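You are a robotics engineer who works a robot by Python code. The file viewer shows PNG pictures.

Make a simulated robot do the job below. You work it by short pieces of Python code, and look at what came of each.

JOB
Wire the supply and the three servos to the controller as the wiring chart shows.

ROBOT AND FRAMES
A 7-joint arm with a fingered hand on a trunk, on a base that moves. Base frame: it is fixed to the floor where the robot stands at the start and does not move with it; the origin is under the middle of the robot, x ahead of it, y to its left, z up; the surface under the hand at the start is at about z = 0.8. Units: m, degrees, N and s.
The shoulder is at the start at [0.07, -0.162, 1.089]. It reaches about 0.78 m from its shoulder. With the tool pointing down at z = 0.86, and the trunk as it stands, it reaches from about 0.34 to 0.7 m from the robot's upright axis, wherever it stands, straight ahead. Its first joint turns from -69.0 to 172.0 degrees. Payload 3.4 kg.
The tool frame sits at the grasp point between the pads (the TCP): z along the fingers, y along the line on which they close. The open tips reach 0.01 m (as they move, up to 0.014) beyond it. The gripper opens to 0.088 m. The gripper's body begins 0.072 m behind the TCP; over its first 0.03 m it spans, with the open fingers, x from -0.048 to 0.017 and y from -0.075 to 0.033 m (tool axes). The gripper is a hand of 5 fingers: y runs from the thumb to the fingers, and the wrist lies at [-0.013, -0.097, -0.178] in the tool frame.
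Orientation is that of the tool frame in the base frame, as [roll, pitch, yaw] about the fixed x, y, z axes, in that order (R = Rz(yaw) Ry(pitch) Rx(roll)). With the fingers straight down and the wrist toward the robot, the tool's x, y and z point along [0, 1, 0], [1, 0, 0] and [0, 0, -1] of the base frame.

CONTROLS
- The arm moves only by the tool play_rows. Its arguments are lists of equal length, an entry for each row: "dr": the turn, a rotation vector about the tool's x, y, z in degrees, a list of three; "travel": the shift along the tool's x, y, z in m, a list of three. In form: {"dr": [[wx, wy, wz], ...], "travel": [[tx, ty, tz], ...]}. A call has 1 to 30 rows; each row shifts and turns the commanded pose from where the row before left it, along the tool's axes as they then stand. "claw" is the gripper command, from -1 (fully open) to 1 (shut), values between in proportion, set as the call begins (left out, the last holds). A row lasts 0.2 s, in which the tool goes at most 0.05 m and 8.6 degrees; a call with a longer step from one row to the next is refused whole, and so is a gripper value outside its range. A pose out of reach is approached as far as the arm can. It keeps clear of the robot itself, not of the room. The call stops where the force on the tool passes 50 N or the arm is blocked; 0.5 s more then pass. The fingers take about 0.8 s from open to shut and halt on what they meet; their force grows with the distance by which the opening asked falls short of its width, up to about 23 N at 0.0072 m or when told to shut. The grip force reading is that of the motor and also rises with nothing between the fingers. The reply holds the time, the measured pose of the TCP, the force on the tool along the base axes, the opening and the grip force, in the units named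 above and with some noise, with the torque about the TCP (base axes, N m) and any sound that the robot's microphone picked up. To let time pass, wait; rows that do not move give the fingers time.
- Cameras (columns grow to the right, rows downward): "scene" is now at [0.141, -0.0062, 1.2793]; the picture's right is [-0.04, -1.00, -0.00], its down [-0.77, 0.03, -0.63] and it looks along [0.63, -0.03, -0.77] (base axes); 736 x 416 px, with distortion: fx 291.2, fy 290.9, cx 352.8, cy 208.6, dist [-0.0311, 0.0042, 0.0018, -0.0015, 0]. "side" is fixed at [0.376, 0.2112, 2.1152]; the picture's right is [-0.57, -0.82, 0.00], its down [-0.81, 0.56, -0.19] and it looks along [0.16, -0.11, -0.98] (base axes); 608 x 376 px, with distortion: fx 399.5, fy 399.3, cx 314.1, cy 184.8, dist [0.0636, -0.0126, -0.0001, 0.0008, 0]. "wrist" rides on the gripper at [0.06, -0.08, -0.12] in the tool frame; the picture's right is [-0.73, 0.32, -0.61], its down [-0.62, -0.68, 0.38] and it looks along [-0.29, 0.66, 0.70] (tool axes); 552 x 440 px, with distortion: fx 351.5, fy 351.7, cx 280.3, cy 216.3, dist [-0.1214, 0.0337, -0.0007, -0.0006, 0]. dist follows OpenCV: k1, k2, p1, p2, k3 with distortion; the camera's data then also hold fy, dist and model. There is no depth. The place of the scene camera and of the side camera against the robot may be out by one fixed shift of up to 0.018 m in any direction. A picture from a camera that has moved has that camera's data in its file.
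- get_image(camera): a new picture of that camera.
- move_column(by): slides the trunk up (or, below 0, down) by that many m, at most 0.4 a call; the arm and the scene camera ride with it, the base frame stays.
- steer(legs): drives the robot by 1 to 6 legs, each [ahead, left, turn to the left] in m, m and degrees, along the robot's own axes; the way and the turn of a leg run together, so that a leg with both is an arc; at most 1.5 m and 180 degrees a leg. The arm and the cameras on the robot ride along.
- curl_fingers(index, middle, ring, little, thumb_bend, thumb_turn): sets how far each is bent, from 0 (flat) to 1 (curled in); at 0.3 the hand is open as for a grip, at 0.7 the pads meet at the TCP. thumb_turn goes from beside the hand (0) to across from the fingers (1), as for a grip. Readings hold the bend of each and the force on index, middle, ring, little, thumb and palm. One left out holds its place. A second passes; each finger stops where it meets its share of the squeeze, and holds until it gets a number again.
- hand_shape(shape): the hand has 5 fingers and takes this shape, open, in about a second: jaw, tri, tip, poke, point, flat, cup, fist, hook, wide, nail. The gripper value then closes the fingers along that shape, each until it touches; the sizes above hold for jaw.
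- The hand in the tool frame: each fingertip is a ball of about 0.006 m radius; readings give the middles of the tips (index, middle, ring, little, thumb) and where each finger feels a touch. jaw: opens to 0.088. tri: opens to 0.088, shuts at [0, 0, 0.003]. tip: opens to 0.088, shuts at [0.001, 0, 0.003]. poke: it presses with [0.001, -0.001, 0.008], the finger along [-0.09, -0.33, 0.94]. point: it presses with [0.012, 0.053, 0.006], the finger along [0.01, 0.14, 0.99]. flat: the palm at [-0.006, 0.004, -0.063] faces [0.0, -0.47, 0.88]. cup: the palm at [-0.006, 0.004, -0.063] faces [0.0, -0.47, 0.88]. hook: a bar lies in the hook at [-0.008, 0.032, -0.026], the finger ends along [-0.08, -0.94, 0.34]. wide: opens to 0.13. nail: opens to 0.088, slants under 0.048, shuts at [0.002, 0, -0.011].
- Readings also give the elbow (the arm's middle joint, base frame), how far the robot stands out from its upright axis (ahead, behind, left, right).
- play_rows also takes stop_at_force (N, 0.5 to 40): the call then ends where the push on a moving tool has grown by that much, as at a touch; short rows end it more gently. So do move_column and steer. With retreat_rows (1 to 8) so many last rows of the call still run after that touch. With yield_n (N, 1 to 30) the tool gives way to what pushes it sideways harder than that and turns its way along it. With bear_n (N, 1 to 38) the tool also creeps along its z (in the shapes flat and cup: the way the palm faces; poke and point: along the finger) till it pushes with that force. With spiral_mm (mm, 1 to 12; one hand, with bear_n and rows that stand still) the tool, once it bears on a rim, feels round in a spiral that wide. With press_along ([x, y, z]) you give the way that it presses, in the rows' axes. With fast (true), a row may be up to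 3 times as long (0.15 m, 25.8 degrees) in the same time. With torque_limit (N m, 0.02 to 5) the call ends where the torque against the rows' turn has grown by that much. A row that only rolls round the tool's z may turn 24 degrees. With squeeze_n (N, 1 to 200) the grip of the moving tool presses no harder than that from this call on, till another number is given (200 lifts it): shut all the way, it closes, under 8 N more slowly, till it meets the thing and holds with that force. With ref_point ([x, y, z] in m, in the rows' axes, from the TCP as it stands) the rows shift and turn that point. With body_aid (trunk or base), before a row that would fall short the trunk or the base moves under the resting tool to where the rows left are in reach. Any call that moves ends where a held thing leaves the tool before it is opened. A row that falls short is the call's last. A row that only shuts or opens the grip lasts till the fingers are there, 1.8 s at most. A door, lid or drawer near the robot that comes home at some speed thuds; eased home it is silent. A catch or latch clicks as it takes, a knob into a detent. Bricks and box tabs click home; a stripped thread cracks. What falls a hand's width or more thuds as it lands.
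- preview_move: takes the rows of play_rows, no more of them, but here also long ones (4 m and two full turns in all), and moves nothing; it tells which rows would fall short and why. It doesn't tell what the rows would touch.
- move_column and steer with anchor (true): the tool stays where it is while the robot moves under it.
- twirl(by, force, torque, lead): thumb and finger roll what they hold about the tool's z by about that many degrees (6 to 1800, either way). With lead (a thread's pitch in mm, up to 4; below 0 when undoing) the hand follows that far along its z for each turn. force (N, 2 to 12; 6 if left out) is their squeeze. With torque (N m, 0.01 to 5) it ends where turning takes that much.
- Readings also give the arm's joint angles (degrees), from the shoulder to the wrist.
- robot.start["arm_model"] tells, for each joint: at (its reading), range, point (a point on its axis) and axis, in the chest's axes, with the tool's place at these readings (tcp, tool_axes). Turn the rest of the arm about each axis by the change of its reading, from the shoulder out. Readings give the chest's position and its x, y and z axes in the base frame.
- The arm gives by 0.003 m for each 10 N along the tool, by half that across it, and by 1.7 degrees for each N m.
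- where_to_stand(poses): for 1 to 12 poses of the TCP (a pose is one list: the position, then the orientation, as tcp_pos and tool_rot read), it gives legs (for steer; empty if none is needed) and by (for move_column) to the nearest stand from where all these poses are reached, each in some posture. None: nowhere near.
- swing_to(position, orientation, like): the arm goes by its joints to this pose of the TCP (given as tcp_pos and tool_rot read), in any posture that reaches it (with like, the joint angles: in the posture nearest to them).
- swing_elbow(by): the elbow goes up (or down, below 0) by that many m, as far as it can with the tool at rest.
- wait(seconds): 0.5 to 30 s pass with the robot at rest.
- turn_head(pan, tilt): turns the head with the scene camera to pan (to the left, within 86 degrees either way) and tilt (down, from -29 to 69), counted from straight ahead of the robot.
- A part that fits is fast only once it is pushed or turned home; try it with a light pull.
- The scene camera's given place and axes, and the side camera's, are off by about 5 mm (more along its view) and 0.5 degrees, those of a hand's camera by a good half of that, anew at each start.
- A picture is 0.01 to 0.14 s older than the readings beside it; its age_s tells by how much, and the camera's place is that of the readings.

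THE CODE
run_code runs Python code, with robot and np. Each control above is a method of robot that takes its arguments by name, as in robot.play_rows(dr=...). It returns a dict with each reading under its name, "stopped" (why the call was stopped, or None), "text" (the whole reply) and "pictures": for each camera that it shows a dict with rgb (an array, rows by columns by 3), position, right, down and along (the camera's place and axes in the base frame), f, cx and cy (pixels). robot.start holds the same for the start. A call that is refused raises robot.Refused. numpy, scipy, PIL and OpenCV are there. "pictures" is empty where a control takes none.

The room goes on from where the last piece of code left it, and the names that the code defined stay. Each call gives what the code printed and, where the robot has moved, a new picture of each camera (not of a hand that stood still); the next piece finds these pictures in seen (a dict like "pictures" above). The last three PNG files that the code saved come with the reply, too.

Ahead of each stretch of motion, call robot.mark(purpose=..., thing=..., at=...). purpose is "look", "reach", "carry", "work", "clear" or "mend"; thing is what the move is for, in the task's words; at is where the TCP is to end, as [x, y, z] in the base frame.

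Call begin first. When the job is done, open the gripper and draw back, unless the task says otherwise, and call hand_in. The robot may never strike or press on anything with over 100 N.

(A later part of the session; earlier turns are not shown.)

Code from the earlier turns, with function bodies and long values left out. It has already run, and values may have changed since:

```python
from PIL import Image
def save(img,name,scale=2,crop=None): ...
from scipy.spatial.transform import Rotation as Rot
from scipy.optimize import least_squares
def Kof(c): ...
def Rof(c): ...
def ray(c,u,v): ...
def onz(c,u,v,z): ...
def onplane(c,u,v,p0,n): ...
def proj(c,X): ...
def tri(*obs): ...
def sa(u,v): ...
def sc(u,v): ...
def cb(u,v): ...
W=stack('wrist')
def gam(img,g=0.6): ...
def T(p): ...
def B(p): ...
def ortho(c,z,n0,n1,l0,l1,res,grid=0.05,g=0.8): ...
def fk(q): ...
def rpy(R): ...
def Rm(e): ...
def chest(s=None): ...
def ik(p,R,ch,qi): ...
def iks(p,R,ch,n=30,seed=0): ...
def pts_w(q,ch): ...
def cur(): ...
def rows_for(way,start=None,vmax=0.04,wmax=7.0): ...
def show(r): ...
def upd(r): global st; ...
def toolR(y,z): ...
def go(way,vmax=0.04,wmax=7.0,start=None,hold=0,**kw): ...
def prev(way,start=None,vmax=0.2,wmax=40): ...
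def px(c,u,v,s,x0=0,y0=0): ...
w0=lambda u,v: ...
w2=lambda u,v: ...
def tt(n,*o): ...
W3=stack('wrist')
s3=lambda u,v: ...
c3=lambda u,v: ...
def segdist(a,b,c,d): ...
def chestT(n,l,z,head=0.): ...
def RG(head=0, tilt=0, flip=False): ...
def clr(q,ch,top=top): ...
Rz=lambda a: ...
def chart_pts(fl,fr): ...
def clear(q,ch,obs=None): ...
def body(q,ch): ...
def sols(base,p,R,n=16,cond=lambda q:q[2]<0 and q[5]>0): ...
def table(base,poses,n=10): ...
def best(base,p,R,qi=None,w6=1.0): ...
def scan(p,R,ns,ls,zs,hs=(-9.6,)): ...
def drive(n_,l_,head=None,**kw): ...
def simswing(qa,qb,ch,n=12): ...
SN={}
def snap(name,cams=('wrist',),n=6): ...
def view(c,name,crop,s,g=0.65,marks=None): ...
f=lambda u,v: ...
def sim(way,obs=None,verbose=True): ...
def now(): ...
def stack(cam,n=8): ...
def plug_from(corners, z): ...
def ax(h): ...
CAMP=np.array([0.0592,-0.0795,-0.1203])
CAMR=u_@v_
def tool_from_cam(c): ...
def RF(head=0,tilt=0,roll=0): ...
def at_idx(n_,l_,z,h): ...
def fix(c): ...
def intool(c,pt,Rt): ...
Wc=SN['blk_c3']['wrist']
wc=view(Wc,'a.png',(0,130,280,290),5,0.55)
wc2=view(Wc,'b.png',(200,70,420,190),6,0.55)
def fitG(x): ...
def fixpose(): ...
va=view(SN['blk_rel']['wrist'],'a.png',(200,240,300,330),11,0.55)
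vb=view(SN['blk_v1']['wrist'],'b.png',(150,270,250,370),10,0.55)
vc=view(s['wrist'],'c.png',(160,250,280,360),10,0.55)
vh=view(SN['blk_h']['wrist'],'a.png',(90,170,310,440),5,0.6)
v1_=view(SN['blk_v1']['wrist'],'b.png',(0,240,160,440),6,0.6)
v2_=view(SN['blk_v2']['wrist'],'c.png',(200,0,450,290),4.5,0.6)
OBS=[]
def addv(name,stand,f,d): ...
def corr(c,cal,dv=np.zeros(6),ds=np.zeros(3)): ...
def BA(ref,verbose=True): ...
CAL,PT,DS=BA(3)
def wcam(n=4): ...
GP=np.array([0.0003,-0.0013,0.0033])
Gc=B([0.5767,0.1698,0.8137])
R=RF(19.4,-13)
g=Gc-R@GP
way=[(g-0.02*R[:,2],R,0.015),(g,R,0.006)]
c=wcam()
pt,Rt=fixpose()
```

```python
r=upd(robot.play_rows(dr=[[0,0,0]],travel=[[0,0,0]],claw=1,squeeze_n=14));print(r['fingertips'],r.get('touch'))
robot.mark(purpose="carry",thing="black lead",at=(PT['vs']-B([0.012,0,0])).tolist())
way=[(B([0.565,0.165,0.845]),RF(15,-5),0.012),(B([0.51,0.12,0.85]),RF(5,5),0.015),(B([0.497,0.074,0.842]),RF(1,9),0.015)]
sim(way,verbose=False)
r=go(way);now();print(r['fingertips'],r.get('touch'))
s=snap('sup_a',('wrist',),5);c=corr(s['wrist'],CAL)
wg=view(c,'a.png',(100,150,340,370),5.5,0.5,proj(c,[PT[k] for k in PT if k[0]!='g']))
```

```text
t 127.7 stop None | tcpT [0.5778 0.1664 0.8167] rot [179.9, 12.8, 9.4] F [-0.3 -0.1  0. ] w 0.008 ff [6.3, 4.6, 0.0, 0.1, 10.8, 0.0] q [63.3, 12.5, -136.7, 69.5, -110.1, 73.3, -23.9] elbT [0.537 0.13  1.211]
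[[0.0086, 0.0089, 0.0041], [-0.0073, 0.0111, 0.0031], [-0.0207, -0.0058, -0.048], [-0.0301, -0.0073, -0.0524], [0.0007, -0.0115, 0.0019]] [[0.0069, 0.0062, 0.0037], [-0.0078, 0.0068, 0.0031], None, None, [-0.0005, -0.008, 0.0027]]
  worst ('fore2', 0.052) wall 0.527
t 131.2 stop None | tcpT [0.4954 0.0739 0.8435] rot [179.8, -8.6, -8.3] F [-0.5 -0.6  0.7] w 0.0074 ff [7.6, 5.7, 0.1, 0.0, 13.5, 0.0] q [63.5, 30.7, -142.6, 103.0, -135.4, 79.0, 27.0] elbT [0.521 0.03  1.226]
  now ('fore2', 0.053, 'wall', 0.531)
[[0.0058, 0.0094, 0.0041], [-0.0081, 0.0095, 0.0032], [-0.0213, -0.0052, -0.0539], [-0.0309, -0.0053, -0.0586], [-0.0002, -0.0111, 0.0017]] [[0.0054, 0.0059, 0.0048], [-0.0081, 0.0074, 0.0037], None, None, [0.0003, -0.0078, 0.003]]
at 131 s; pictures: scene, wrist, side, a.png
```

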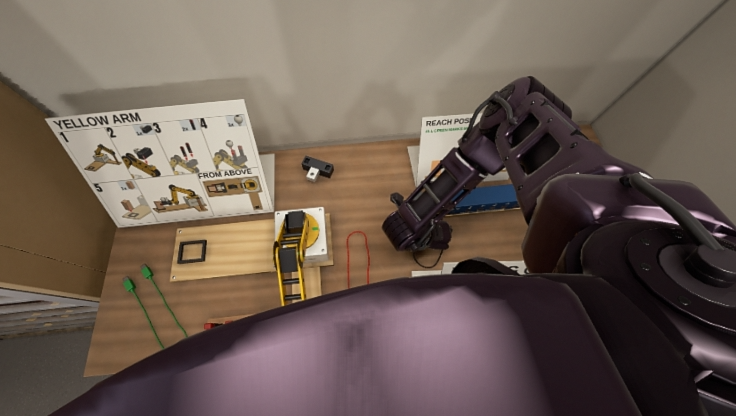

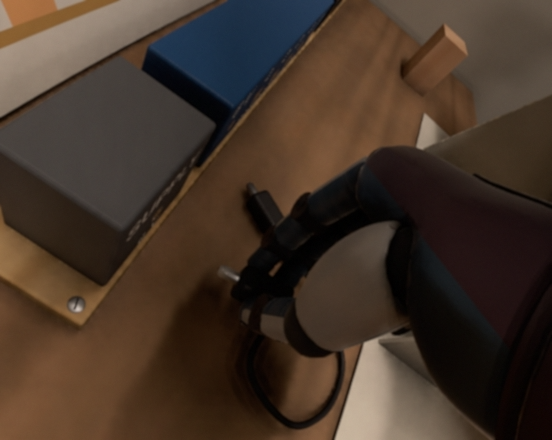

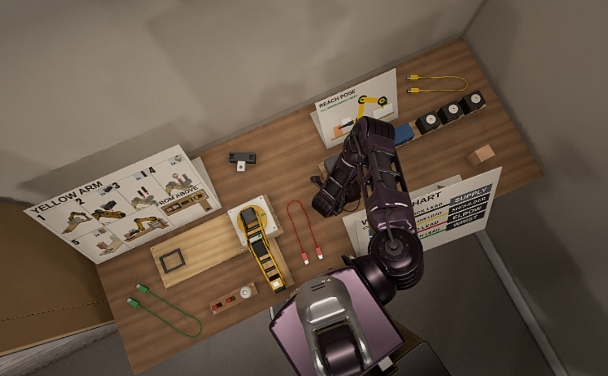

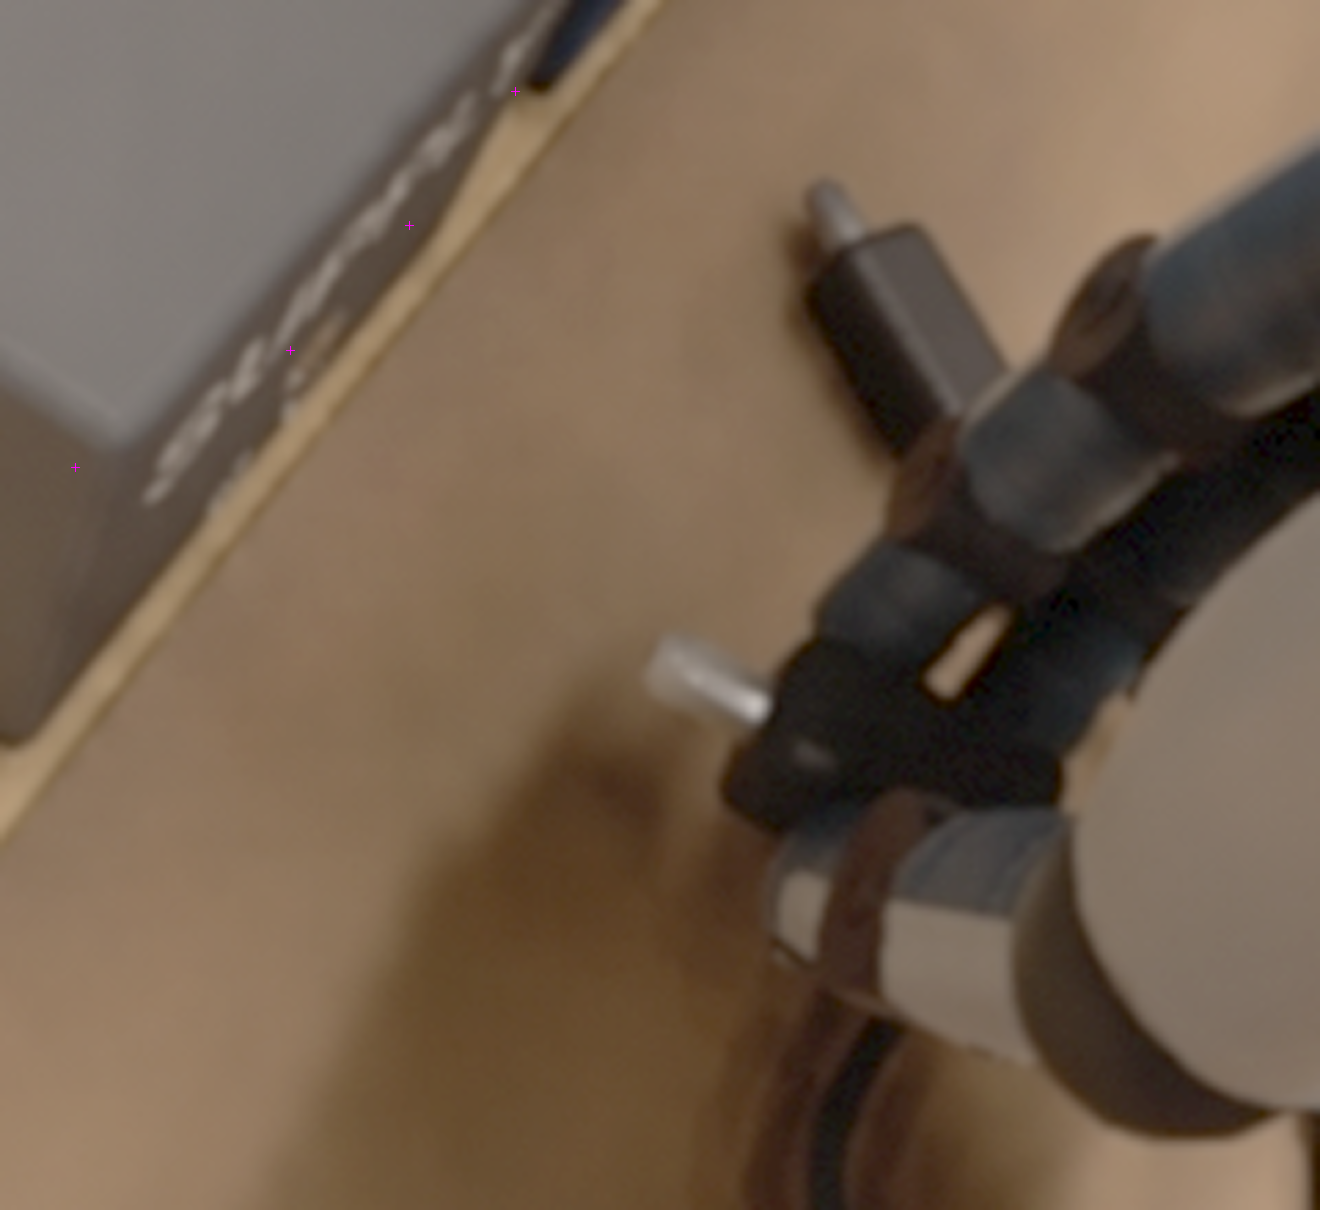

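```python
raw=lambda c,f:(lambda u,v:(c,)+f(u,v)[1:])
addv('sup_a',3,raw(s['wrist'],wg),dict(sFL=(118,448),vs=(318,345),sFRb=(440,228),cFLb=(545,92)))
addv('sup_a',3,lambda u,v:(s['wrist'],u,v),dict(scrF=(76,304),sFR=(216,124),sBR=(119,56),cBL=(150,45),cFL=(232,109)))
CAL,PT,DS=BA(3)
for k in ('vs','v6','sFL','sFR','scrF','cFL','cFR','gTip'): print(k,T(PT[k]))
def camtool():
    c=dict(W);c['position']=CAMP.copy();c['right'],c['down'],c['along']=CAMR.T;return corr(c,CAL)
BLK=dict(tip=(0.0212,0,0),base=(0.012,0,0),FRT=(0.0115,0.0056,-0.0056),FLT=(0.0115,-0.0056,-0.0056),RRT=(-0.0115,0.0056,-0.0056),RLT=(-0.0115,-0.0056,-0.0056),FLB=(0.0115,-0.0056,0.0056))
def fit_held(model,obs,x0,sig):
    ct=camtool()
    def pose(x): return x[:3],Rot.from_euler('xyz',x[3:],degrees=True).as_matrix()
    def f(x):
        p,R=pose(x);return np.r_[(proj(ct,np.array([model[k] for k in obs])@R.T+p)-np.array(list(obs.values()))).ravel(),(x-x0)/sig]
    r=least_squares(f,np.array(x0,float),x_scale=sig);p,R=pose(r.x)
    print('held',r.x.round(4),'res',r.fun.round(1));print('  tip',p+R@model['tip'],'axis',R[:,0]);return p,R
hp,hR=fit_held(BLK,{k:wg(*v)[1:] for k,v in dict(tip=(655,660),FRT=(812,640),RRT=(1062,765),FLB=(724,797)).items()},np.array([0,-0.0007,0.003,0,-9,-3]),np.array([.002,.0005,.0015,4,3,3]))
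```

```text
W dv [-0.  -0.   0.2] [-0.02 -0.    0.05] rms 0.41 []
W2 dv [0.  0.  0.1] [ 0.01 -0.02 -0.02] rms 0.66 []
W3 dv [-0.  -0.  -0.1] [ 0.    0.01 -0.02] rms 0.46 []
c2 dv [ 0.2 -0.2 -0. ] [-0.02 -0.02  0.03] rms 0.72 []
c3 dv [-0.7  0.3  0.1] [ 0.01  0.03 -0.03] rms 0.3 []
h dv [0.5 0.1 0.2] [ 0.04 -0.09 -0.01] rms 0.58 []
v1 dv [-0.7  0.1  0.2] [0.03 0.05 0.06] rms 0.64 []
v2 dv [-0.  -0.6 -0. ] [-0.01 -0.03 -0.3 ] rms 0.6 []
up dv [ 0.1 -0.1  0. ] [-0.01 -0.01 -0.  ] rms 0.11 []
rel dv [ 0.  -0.3 -0.2] [-0.03  0.01 -0.01] rms 0.48 []
sup_a dv [ 0.5  0.6 -0.7] [ 0.06 -0.01  0.09] rms 0.67 []
cal mm [ 1.59 -1.79  1.62] tool [-0.5   2.79 -0.52] deg [ 0.05  0.1  -0.  ]
{0: array([0.82, 0.4 , 0.14]), 1: array([ 3.05, -2.23,  0.08]), 2: array([ 1.16, -0.43,  0.24])}
vs [0.5539 0.0723 0.837 ]
v6 [ 0.5555 -0.0049  0.8346]
sFL [0.5546 0.1041 0.8677]
sFR [0.5558 0.0399 0.8678]
scrF [0.5585 0.1161 0.8142]
cFL [0.5563 0.0184 0.8633]
cFR [ 0.5607 -0.2024  0.8624]
gTip [0.5947 0.1759 0.8038]
held [ -0.0008  -0.0007   0.0038  -2.4716 -11.0628  -4.5183] res [ 0.3  0.4  0.7 -0.9  0.3 -0.1 -1.3  0.4 -0.4 -0.1  0.6 -0.6 -0.7 -0.5]
  tip [ 0.02   -0.0024  0.0079] axis [ 0.9784 -0.0773  0.1919]
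at 131 s; pictures: none, as the robot has not moved
```

```python
HF=1.2
def aim(sock,gap,tip,axis,roll=0,hR_=None):
    if hR_ is None:
        v=np.cross(axis,[1,0,0]);Q=Rot.from_rotvec(v/np.linalg.norm(v)*np.arccos(axis[0])).as_matrix()  # Q axis -> x
        R=RF(HF,0,roll)@Q
    else: R=RF(HF,0,roll)@hR_.T
    return sock-gap*B(ax(HF))-R@tip,R
tip=hp+hR@BLK['tip'];axis=hR[:,0]
pa,Ra=aim(PT['vs'],0.004,tip,axis)
sim([(pa,Ra),(pa+B([0.015,0,0]),Ra)])
r=go([(pa,Ra,0.01)],start=fixpose(),hold=1);now();print(r.get('touch'))
s=snap('sup_b',('wrist',),5);c=corr(s['wrist'],CAL)
wg=view(c,'a.png',(130,180,300,350),7.5,0.5,proj(c,[PT[k] for k in PT if k[0]!='g']))
pt,Rt=fixpose();print('tip-socket',T(pt+Rt@tip-PT['vs']),'axis',T(Rt@axis))
```

```text
sim [0.529 0.071 0.841] [  65.   32. -141.   98. -133.   76.   25.] [0.53 0.03 1.23] ('fore2', 0.08, 'wall', 0.528)
  sim [0.544 0.071 0.841] [  65.   31. -140.   95. -131.   75.   23.] [0.53 0.03 1.23] ('fore2', 0.093, 'wall', 0.53)
  worst ('fore2', 0.08) wall 0.528
t 132.4 stop None | tcpT [0.5318 0.0692 0.8423] rot [-179.7, -11.6, -12.7] F [ 0.3  0.1 -1.3] w 0.0074 ff [7.7, 5.8, 0.0, 0.1, 13.5, 0.0] q [64.5, 31.6, -140.3, 97.9, -133.3, 76.5, 25.6] elbT [0.523 0.026 1.232]
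  now ('fore2', 0.08, 'wall', 0.528)
[[0.0064, 0.0065, 0.0038], [-0.0077, 0.007, 0.003], None, None, [0.0001, -0.0071, 0.0027]]
tip-socket [-0.0009 -0.      0.001 ] axis [0.9997 0.0245 0.0086]
at 133 s; pictures: scene, wrist, side, a.png
```

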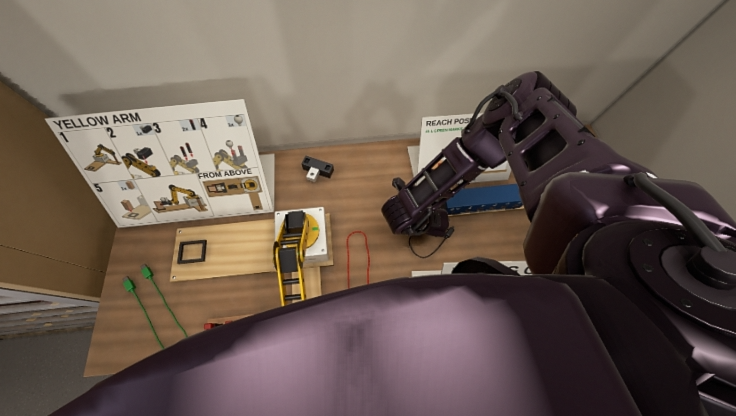

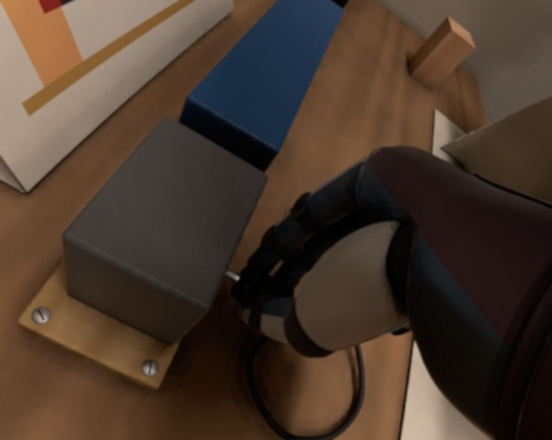

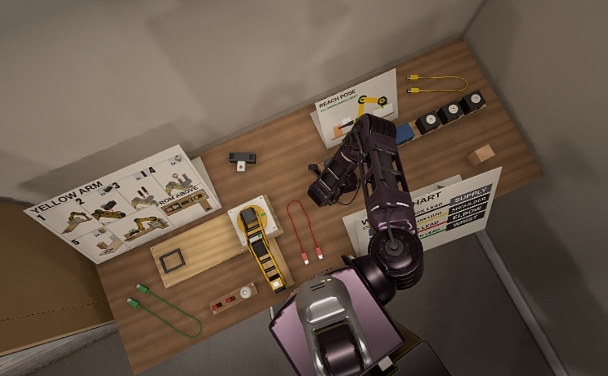

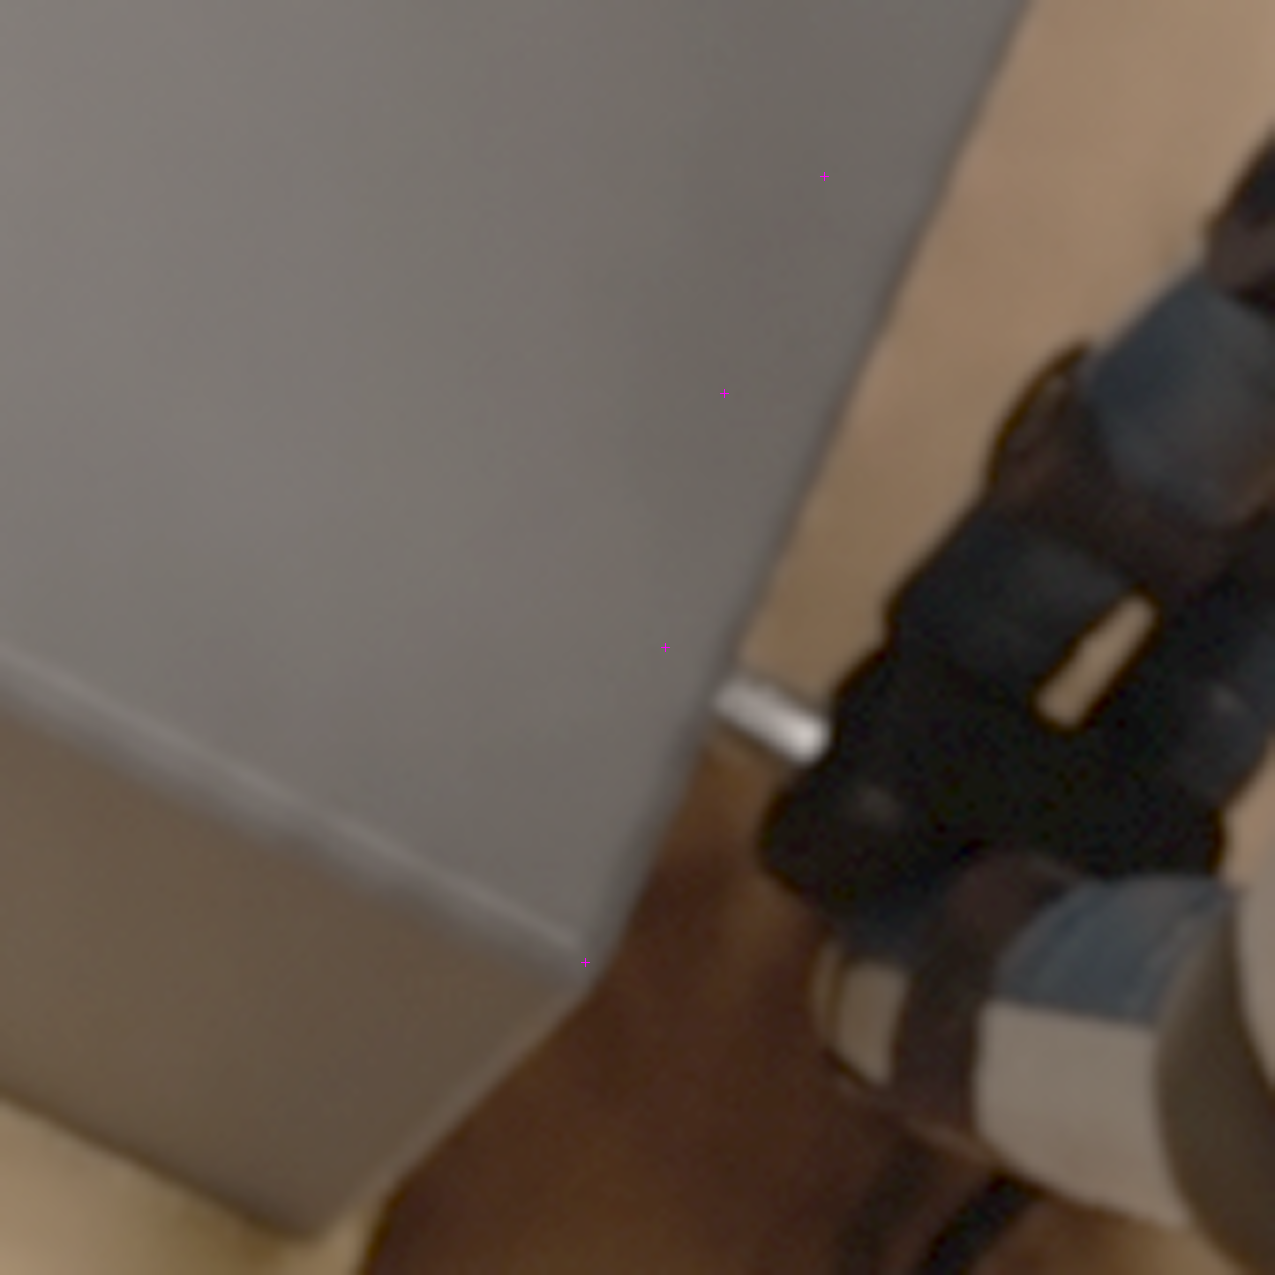

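```python
robot.mark(purpose="work",thing="black lead into the supply",at=(pt+B([0.011,0,0])).tolist())
def push(axis,d,step=0.001,**kw):
    n=int(round(abs(d)/step));r=robot.play_rows(dr=[[0,0,0]]*n,travel=[(np.array(axis)*d/n).tolist()]*n,**kw);upd(r)
    print(r.get('touch'),r.get('sound'),r.get('mean force'));return r
r=push(axis,0.013,stop_at_force=6)
pt,Rt=fixpose();print('tip-socket',T(pt+Rt@tip-PT['vs']));print(r['text'][-300:])
c=wcam(3);wg=view(c,'a.png',(130,180,300,350),7.5,0.5)
```

```text
t 135.2 stop stopped in row 11: the force on the tool changed by as much as was asked; the commanded pose now lies on the row's line, as far along as the tool got | tcpT [0.5364 0.0711 0.8419] rot [-179.6, -11.1, -13.1] F [-3.  -2.6 -0.2] w 0.0072 ff [9.2, 6.1, 0.2, 0.0, 13.1, 0.0] q [65.3, 30.9, -141.0, 96.7, -131.7, 75.3, 24.6] elbT [0.529 0.037 1.234]
[[0.0067, 0.0053, 0.0037], [-0.0081, 0.0064, 0.0021], None, None, [-0.0013, -0.0081, 0.0027]] None None
tip-socket [ 0.0038 -0.      0.0004]
83]
chest position: [0.2149, 0.2434, 1.3675]
chest axes: [[1.0, 0.0045, 0.0], [-0.0045, 1.0, 0.002], [0.0, -0.002, 1.0]]
head pan, tilt: [-15.0, 66.0]
stopped in row 11: the force on the tool changed by as much as was asked; the commanded pose now lies on the row's line, as far along as the tool got
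at 135 s; pictures: scene, wrist, side, a.png
```

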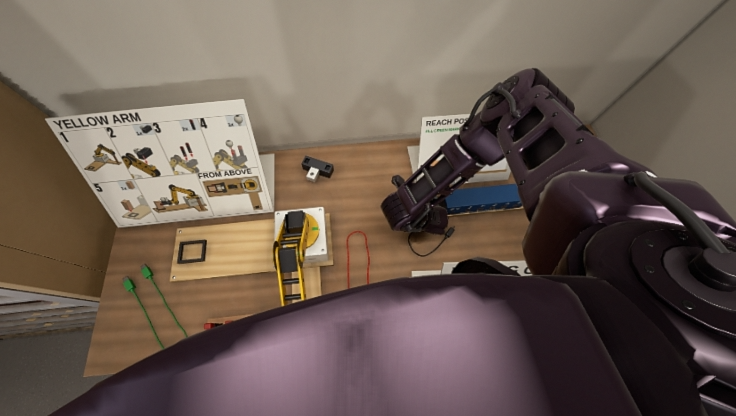

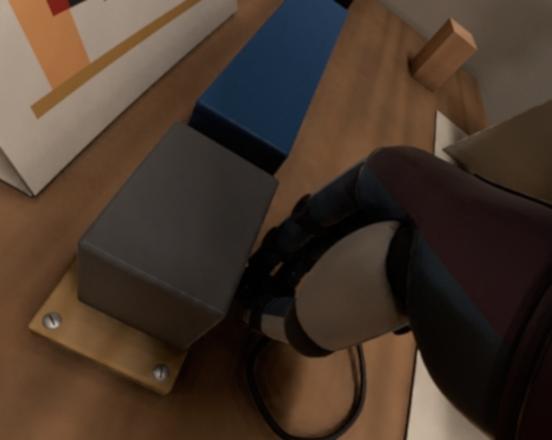

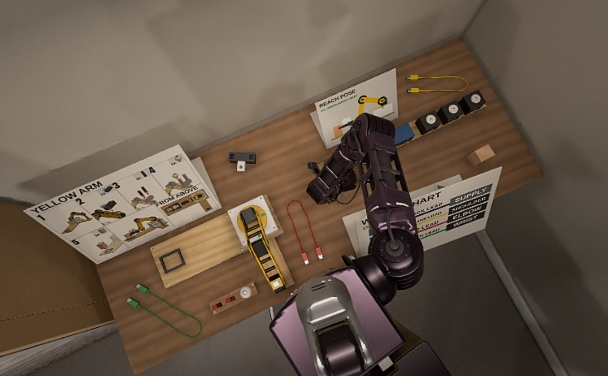

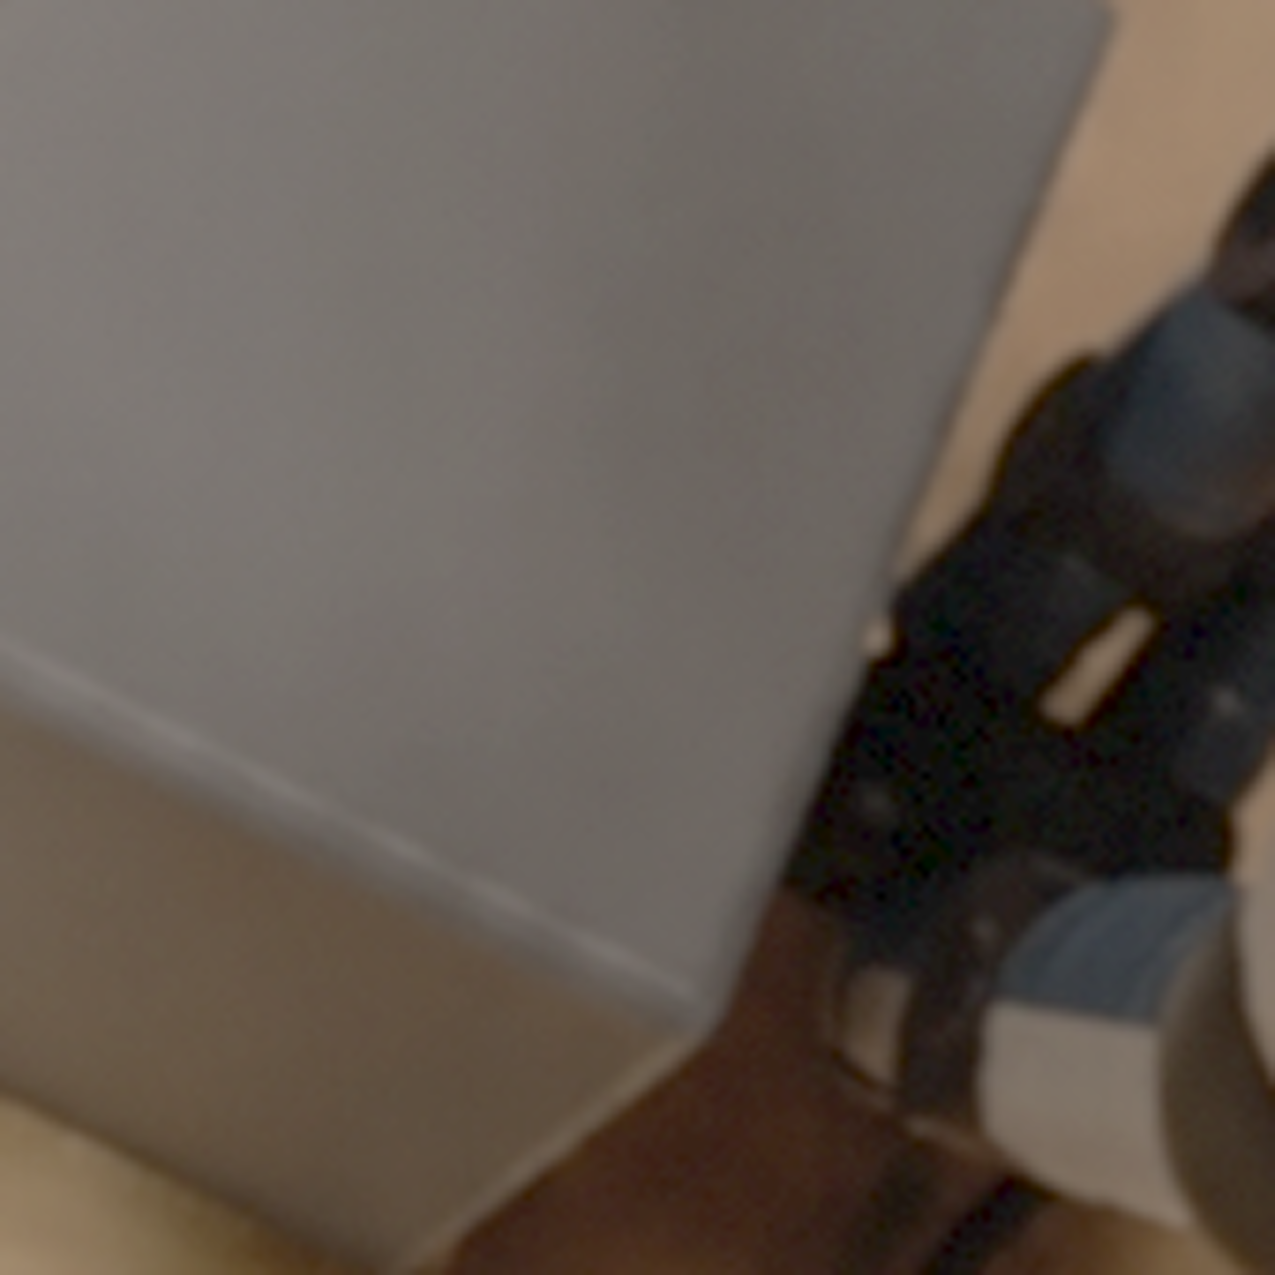

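```python
def localize(c,obs):
    def f(x):
        d=corr(c,np.zeros(6),x);return np.r_[(proj(d,[PT[k] for k in obs])-np.array(list(obs.values()))).ravel()/0.7,x[:3]/0.0012,x[3:]/0.003]
    r=least_squares(f,np.zeros(6),x_scale=0.001);d=corr(c,np.zeros(6),r.x);ct=camtool()
    R=Rof(d)@Rof(ct).T;print('loc',(r.x[:3]*1000).round(1),np.degrees(r.x[3:]).round(2),'rms',np.sqrt((r.fun[:-6]**2).mean()).round(2));return d['position']-R@ct['position'],R
pl,Rl=localize(c,dict(scrB=(51,321),scrF=(161,372),sFL=wg(700,1020)[1:],sFR=wg(1112,15)[1:]));print('tip-socket',T(pl+Rl@tip-PT['vs']))
def bear(axis,n=12,rows=10,first=(0,0,0),**kw):
    r=robot.play_rows(dr=[[0,0,0]]*rows,travel=[list(first)]+[[0,0,0]]*(rows-1),bear_n=n,press_along=list(map(float,axis)),**kw);upd(r)
    print(r.get('touch'),r.get('mean force'));print(r['text'].split('head pan')[1]);return r
r=bear(axis,12,8,(0,0.0006,0))
c=wcam(3);wg=view(c,'a.png',(20,150,320,400),4.5,0.5)
pt,Rt=fixpose();print('tip-socket',T(pt+Rt@tip-PT['vs']))
```

```text
loc [0.5 1.4 0. ] [-0.09  0.16  0.1 ] rms 1.2
tip-socket [ 0.0038  0.0013 -0.0001]
t 137.3 stop None | tcpT [0.5397 0.0696 0.8406] rot [-179.7, -11.1, -13.2] F [-11.1  -3.6  -1.9] w 0.0078 ff [9.9, 6.5, 0.0, 0.0, 13.6, 0.0] q [65.4, 30.8, -140.7, 95.7, -131.1, 74.9, 23.7] elbT [0.531 0.032 1.238]
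[[0.0073, 0.0066, 0.0027], [-0.0071, 0.007, 0.0024], None, None, [-0.0021, -0.0067, 0.0028]] [-9.09, -2.09, -0.2]
, tilt: [-15.0, 66.0]
tip-socket [ 0.007  -0.0013 -0.0002]
at 137 s; pictures: scene, wrist, side, a.png
```

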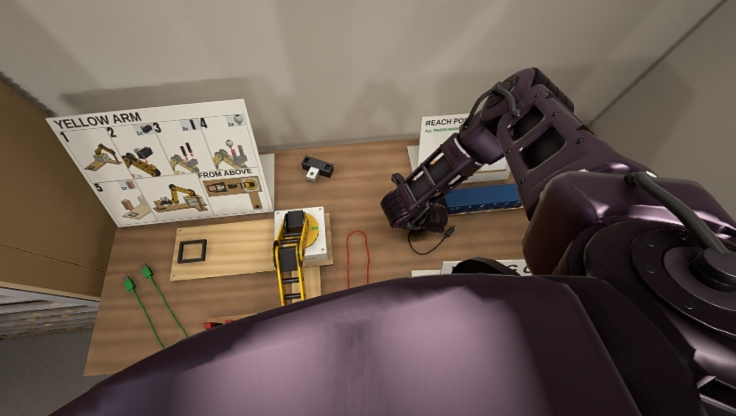

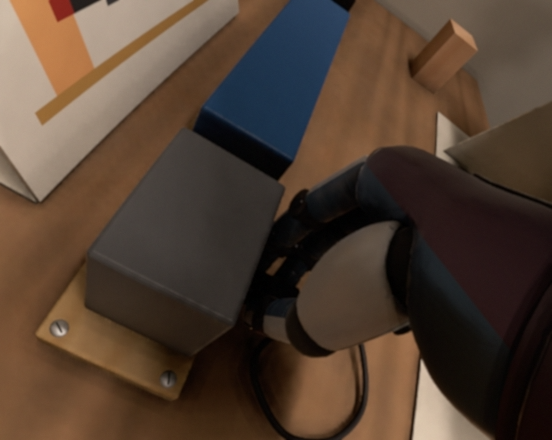

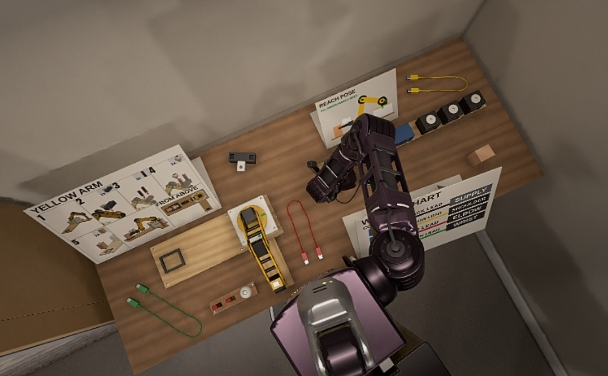

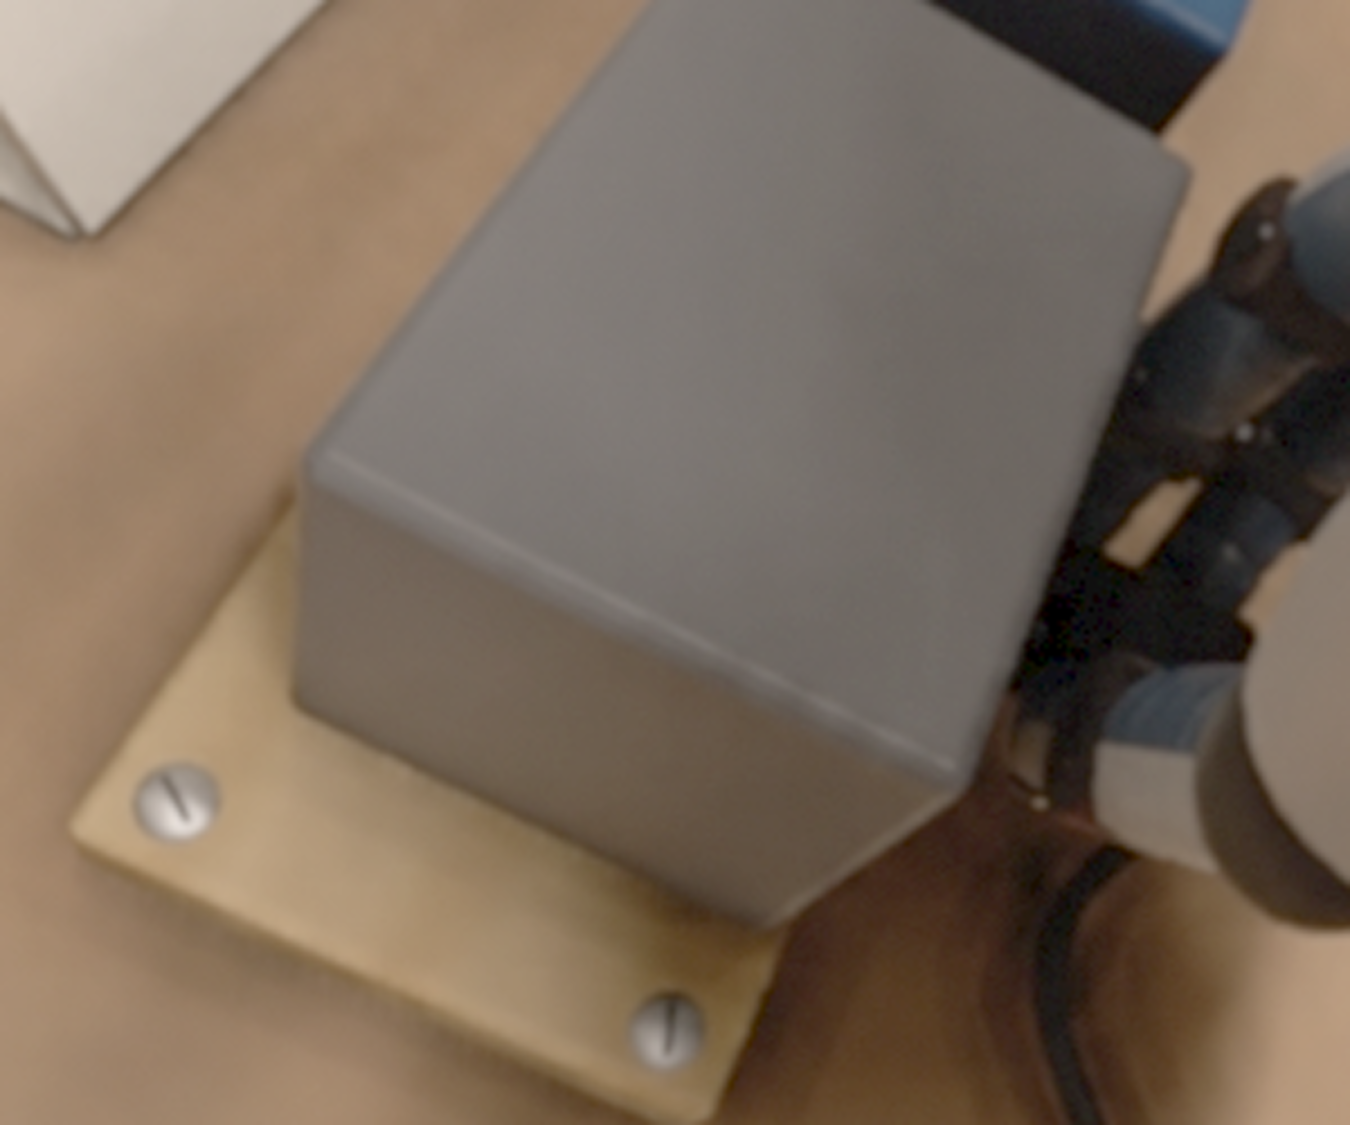

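```python
pl,Rl=localize(c,dict(scrB=wg(176,802)[1:],scrF=wg(667,1030)[1:],sFL=wg(960,790)[1:],sFR=wg(1190,170)[1:],sBL=wg(312,465)[1:]));print('tip-socket',T(pl+Rl@tip-PT['vs']))
r=bear(axis,17,8,(0,0.0007,0.0002),claw=1,squeeze_n=18)
c=wcam(3);wg=view(c,'a.png',(20,150,320,400),4.5,0.5)
pt,Rt=fixpose();print('tip-socket',T(pt+Rt@tip-PT['vs']))
```

```text
loc [1.2 1.  0.3] [0.03 0.2  0.15] rms 0.77
tip-socket [0.0077 0.0002 0.0001]
t 139.2 stop None | tcpT [0.5467 0.0697 0.8412] rot [-179.6, -11.0, -13.1] F [-12.8  -0.3   0.4] w 0.0074 ff [12.7, 8.8, 0.0, 0.0, 17.8, 0.0] q [65.7, 30.8, -140.5, 94.4, -130.5, 74.0, 22.1] elbT [0.529 0.03  1.236]
[[0.0013, 0.0068, 0.0029], [-0.0072, 0.0073, 0.0035], None, None, [-0.0034, -0.0087, 0.0026]] [-11.56, 1.21, 0.43]
, tilt: [-15.0, 66.0]
heard: snap
tip-socket [ 0.014  -0.0003  0.0001]
at 139 s; pictures: scene, wrist, side, a.png
```

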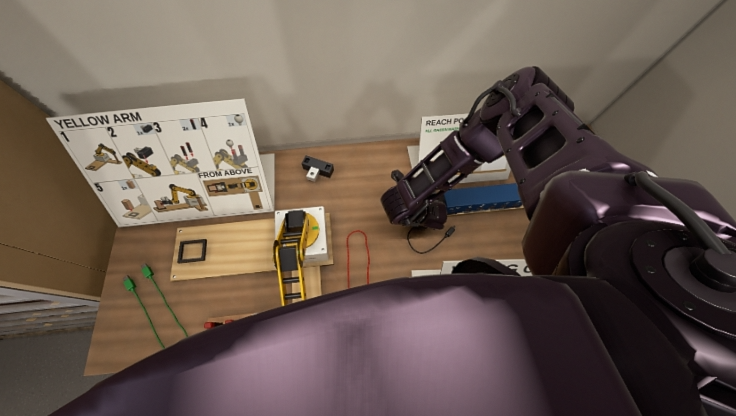

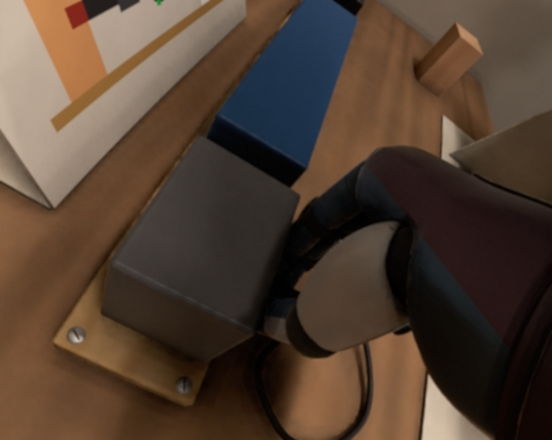

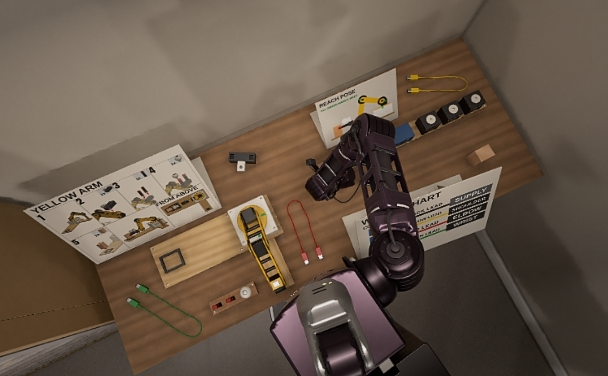

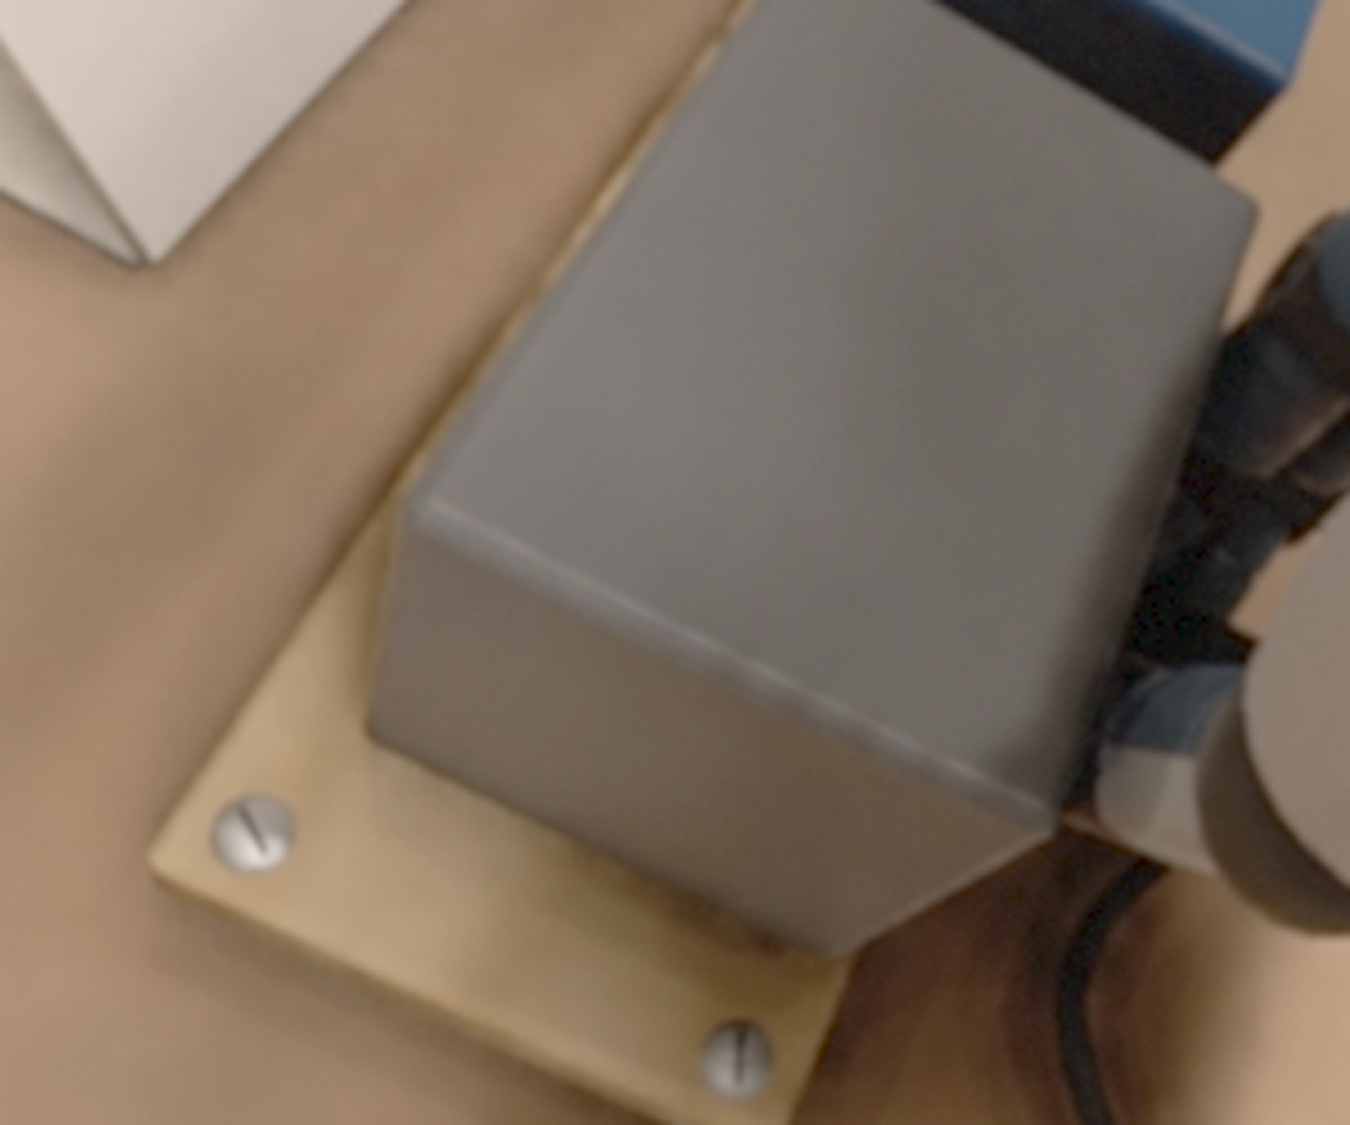

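```python
robot.mark(purpose="clear",thing="black lead",at=B([0.51,0.04,0.875]).tolist())
r=push(axis,-0.006,0.002);
r=upd(robot.play_rows(dr=[[0,0,0]],travel=[[0,0,0]],claw=0.25))
p,R=cur()
way=[(p+B([-0.008,0,0.025]),R,0.015),(B([0.50,0.03,0.87]),RF(-20),0.025)]
sim(way,verbose=False)
r=go(way);now()
s=snap('F_a',('wrist','scene'),4);c=corr(s['wrist'],CAL)
wg=view(c,'a.png',(0,0,552,440),2.5,0.6)
Image.fromarray(ortho(c,0.8145,0.44,0.57,-0.06,0.1,0.00015,0.01,0.6)).save('b.png')
```

```text
t 140.3 stop None | tcpT [0.5462 0.0701 0.8411] rot [-179.6, -11.3, -13.0] F [-5.5 -1.6 -1.8] w 0.0078 ff [13.8, 8.6, 0.0, 0.0, 17.3, 0.1] q [65.6, 30.8, -140.5, 94.9, -131.2, 74.5, 22.9] elbT [0.532 0.031 1.235]
[[0.0009, 0.0071, 0.0028], [-0.008, 0.0067, 0.0023], None, None, [-0.0017, -0.0075, 0.0019]] None None
t 142.7 stop None | tcpT [0.5424 0.0707 0.8398] rot [-179.5, -11.1, -13.1] F [-4.4 -0.5 -2. ] w 0.0344 ff [4.6, 0.0, 0.1, 0.0, 0.2, 0.0] q [65.4, 30.9, -140.4, 95.1, -131.2, 74.5, 23.1] elbT [0.528 0.033 1.236]
  worst ('fore2', 0.083) wall 0.478
t 144.9 stop None | tcpT [0.5028 0.0284 0.8694] rot [-179.9, 0.1, -29.7] F [-0.2 -0.   0.6] w 0.0341 ff [0.0, 0.1, 0.0, 0.1, 0.0, 0.0] q [69.8, 42.3, -137.5, 100.5, -115.4, 72.7, 16.4] elbT [ 0.516 -0.023  1.266]
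  now ('fing', 0.091, 'wall', 0.478)
at 145 s; pictures: scene, wrist, side, a.png, b.png
```

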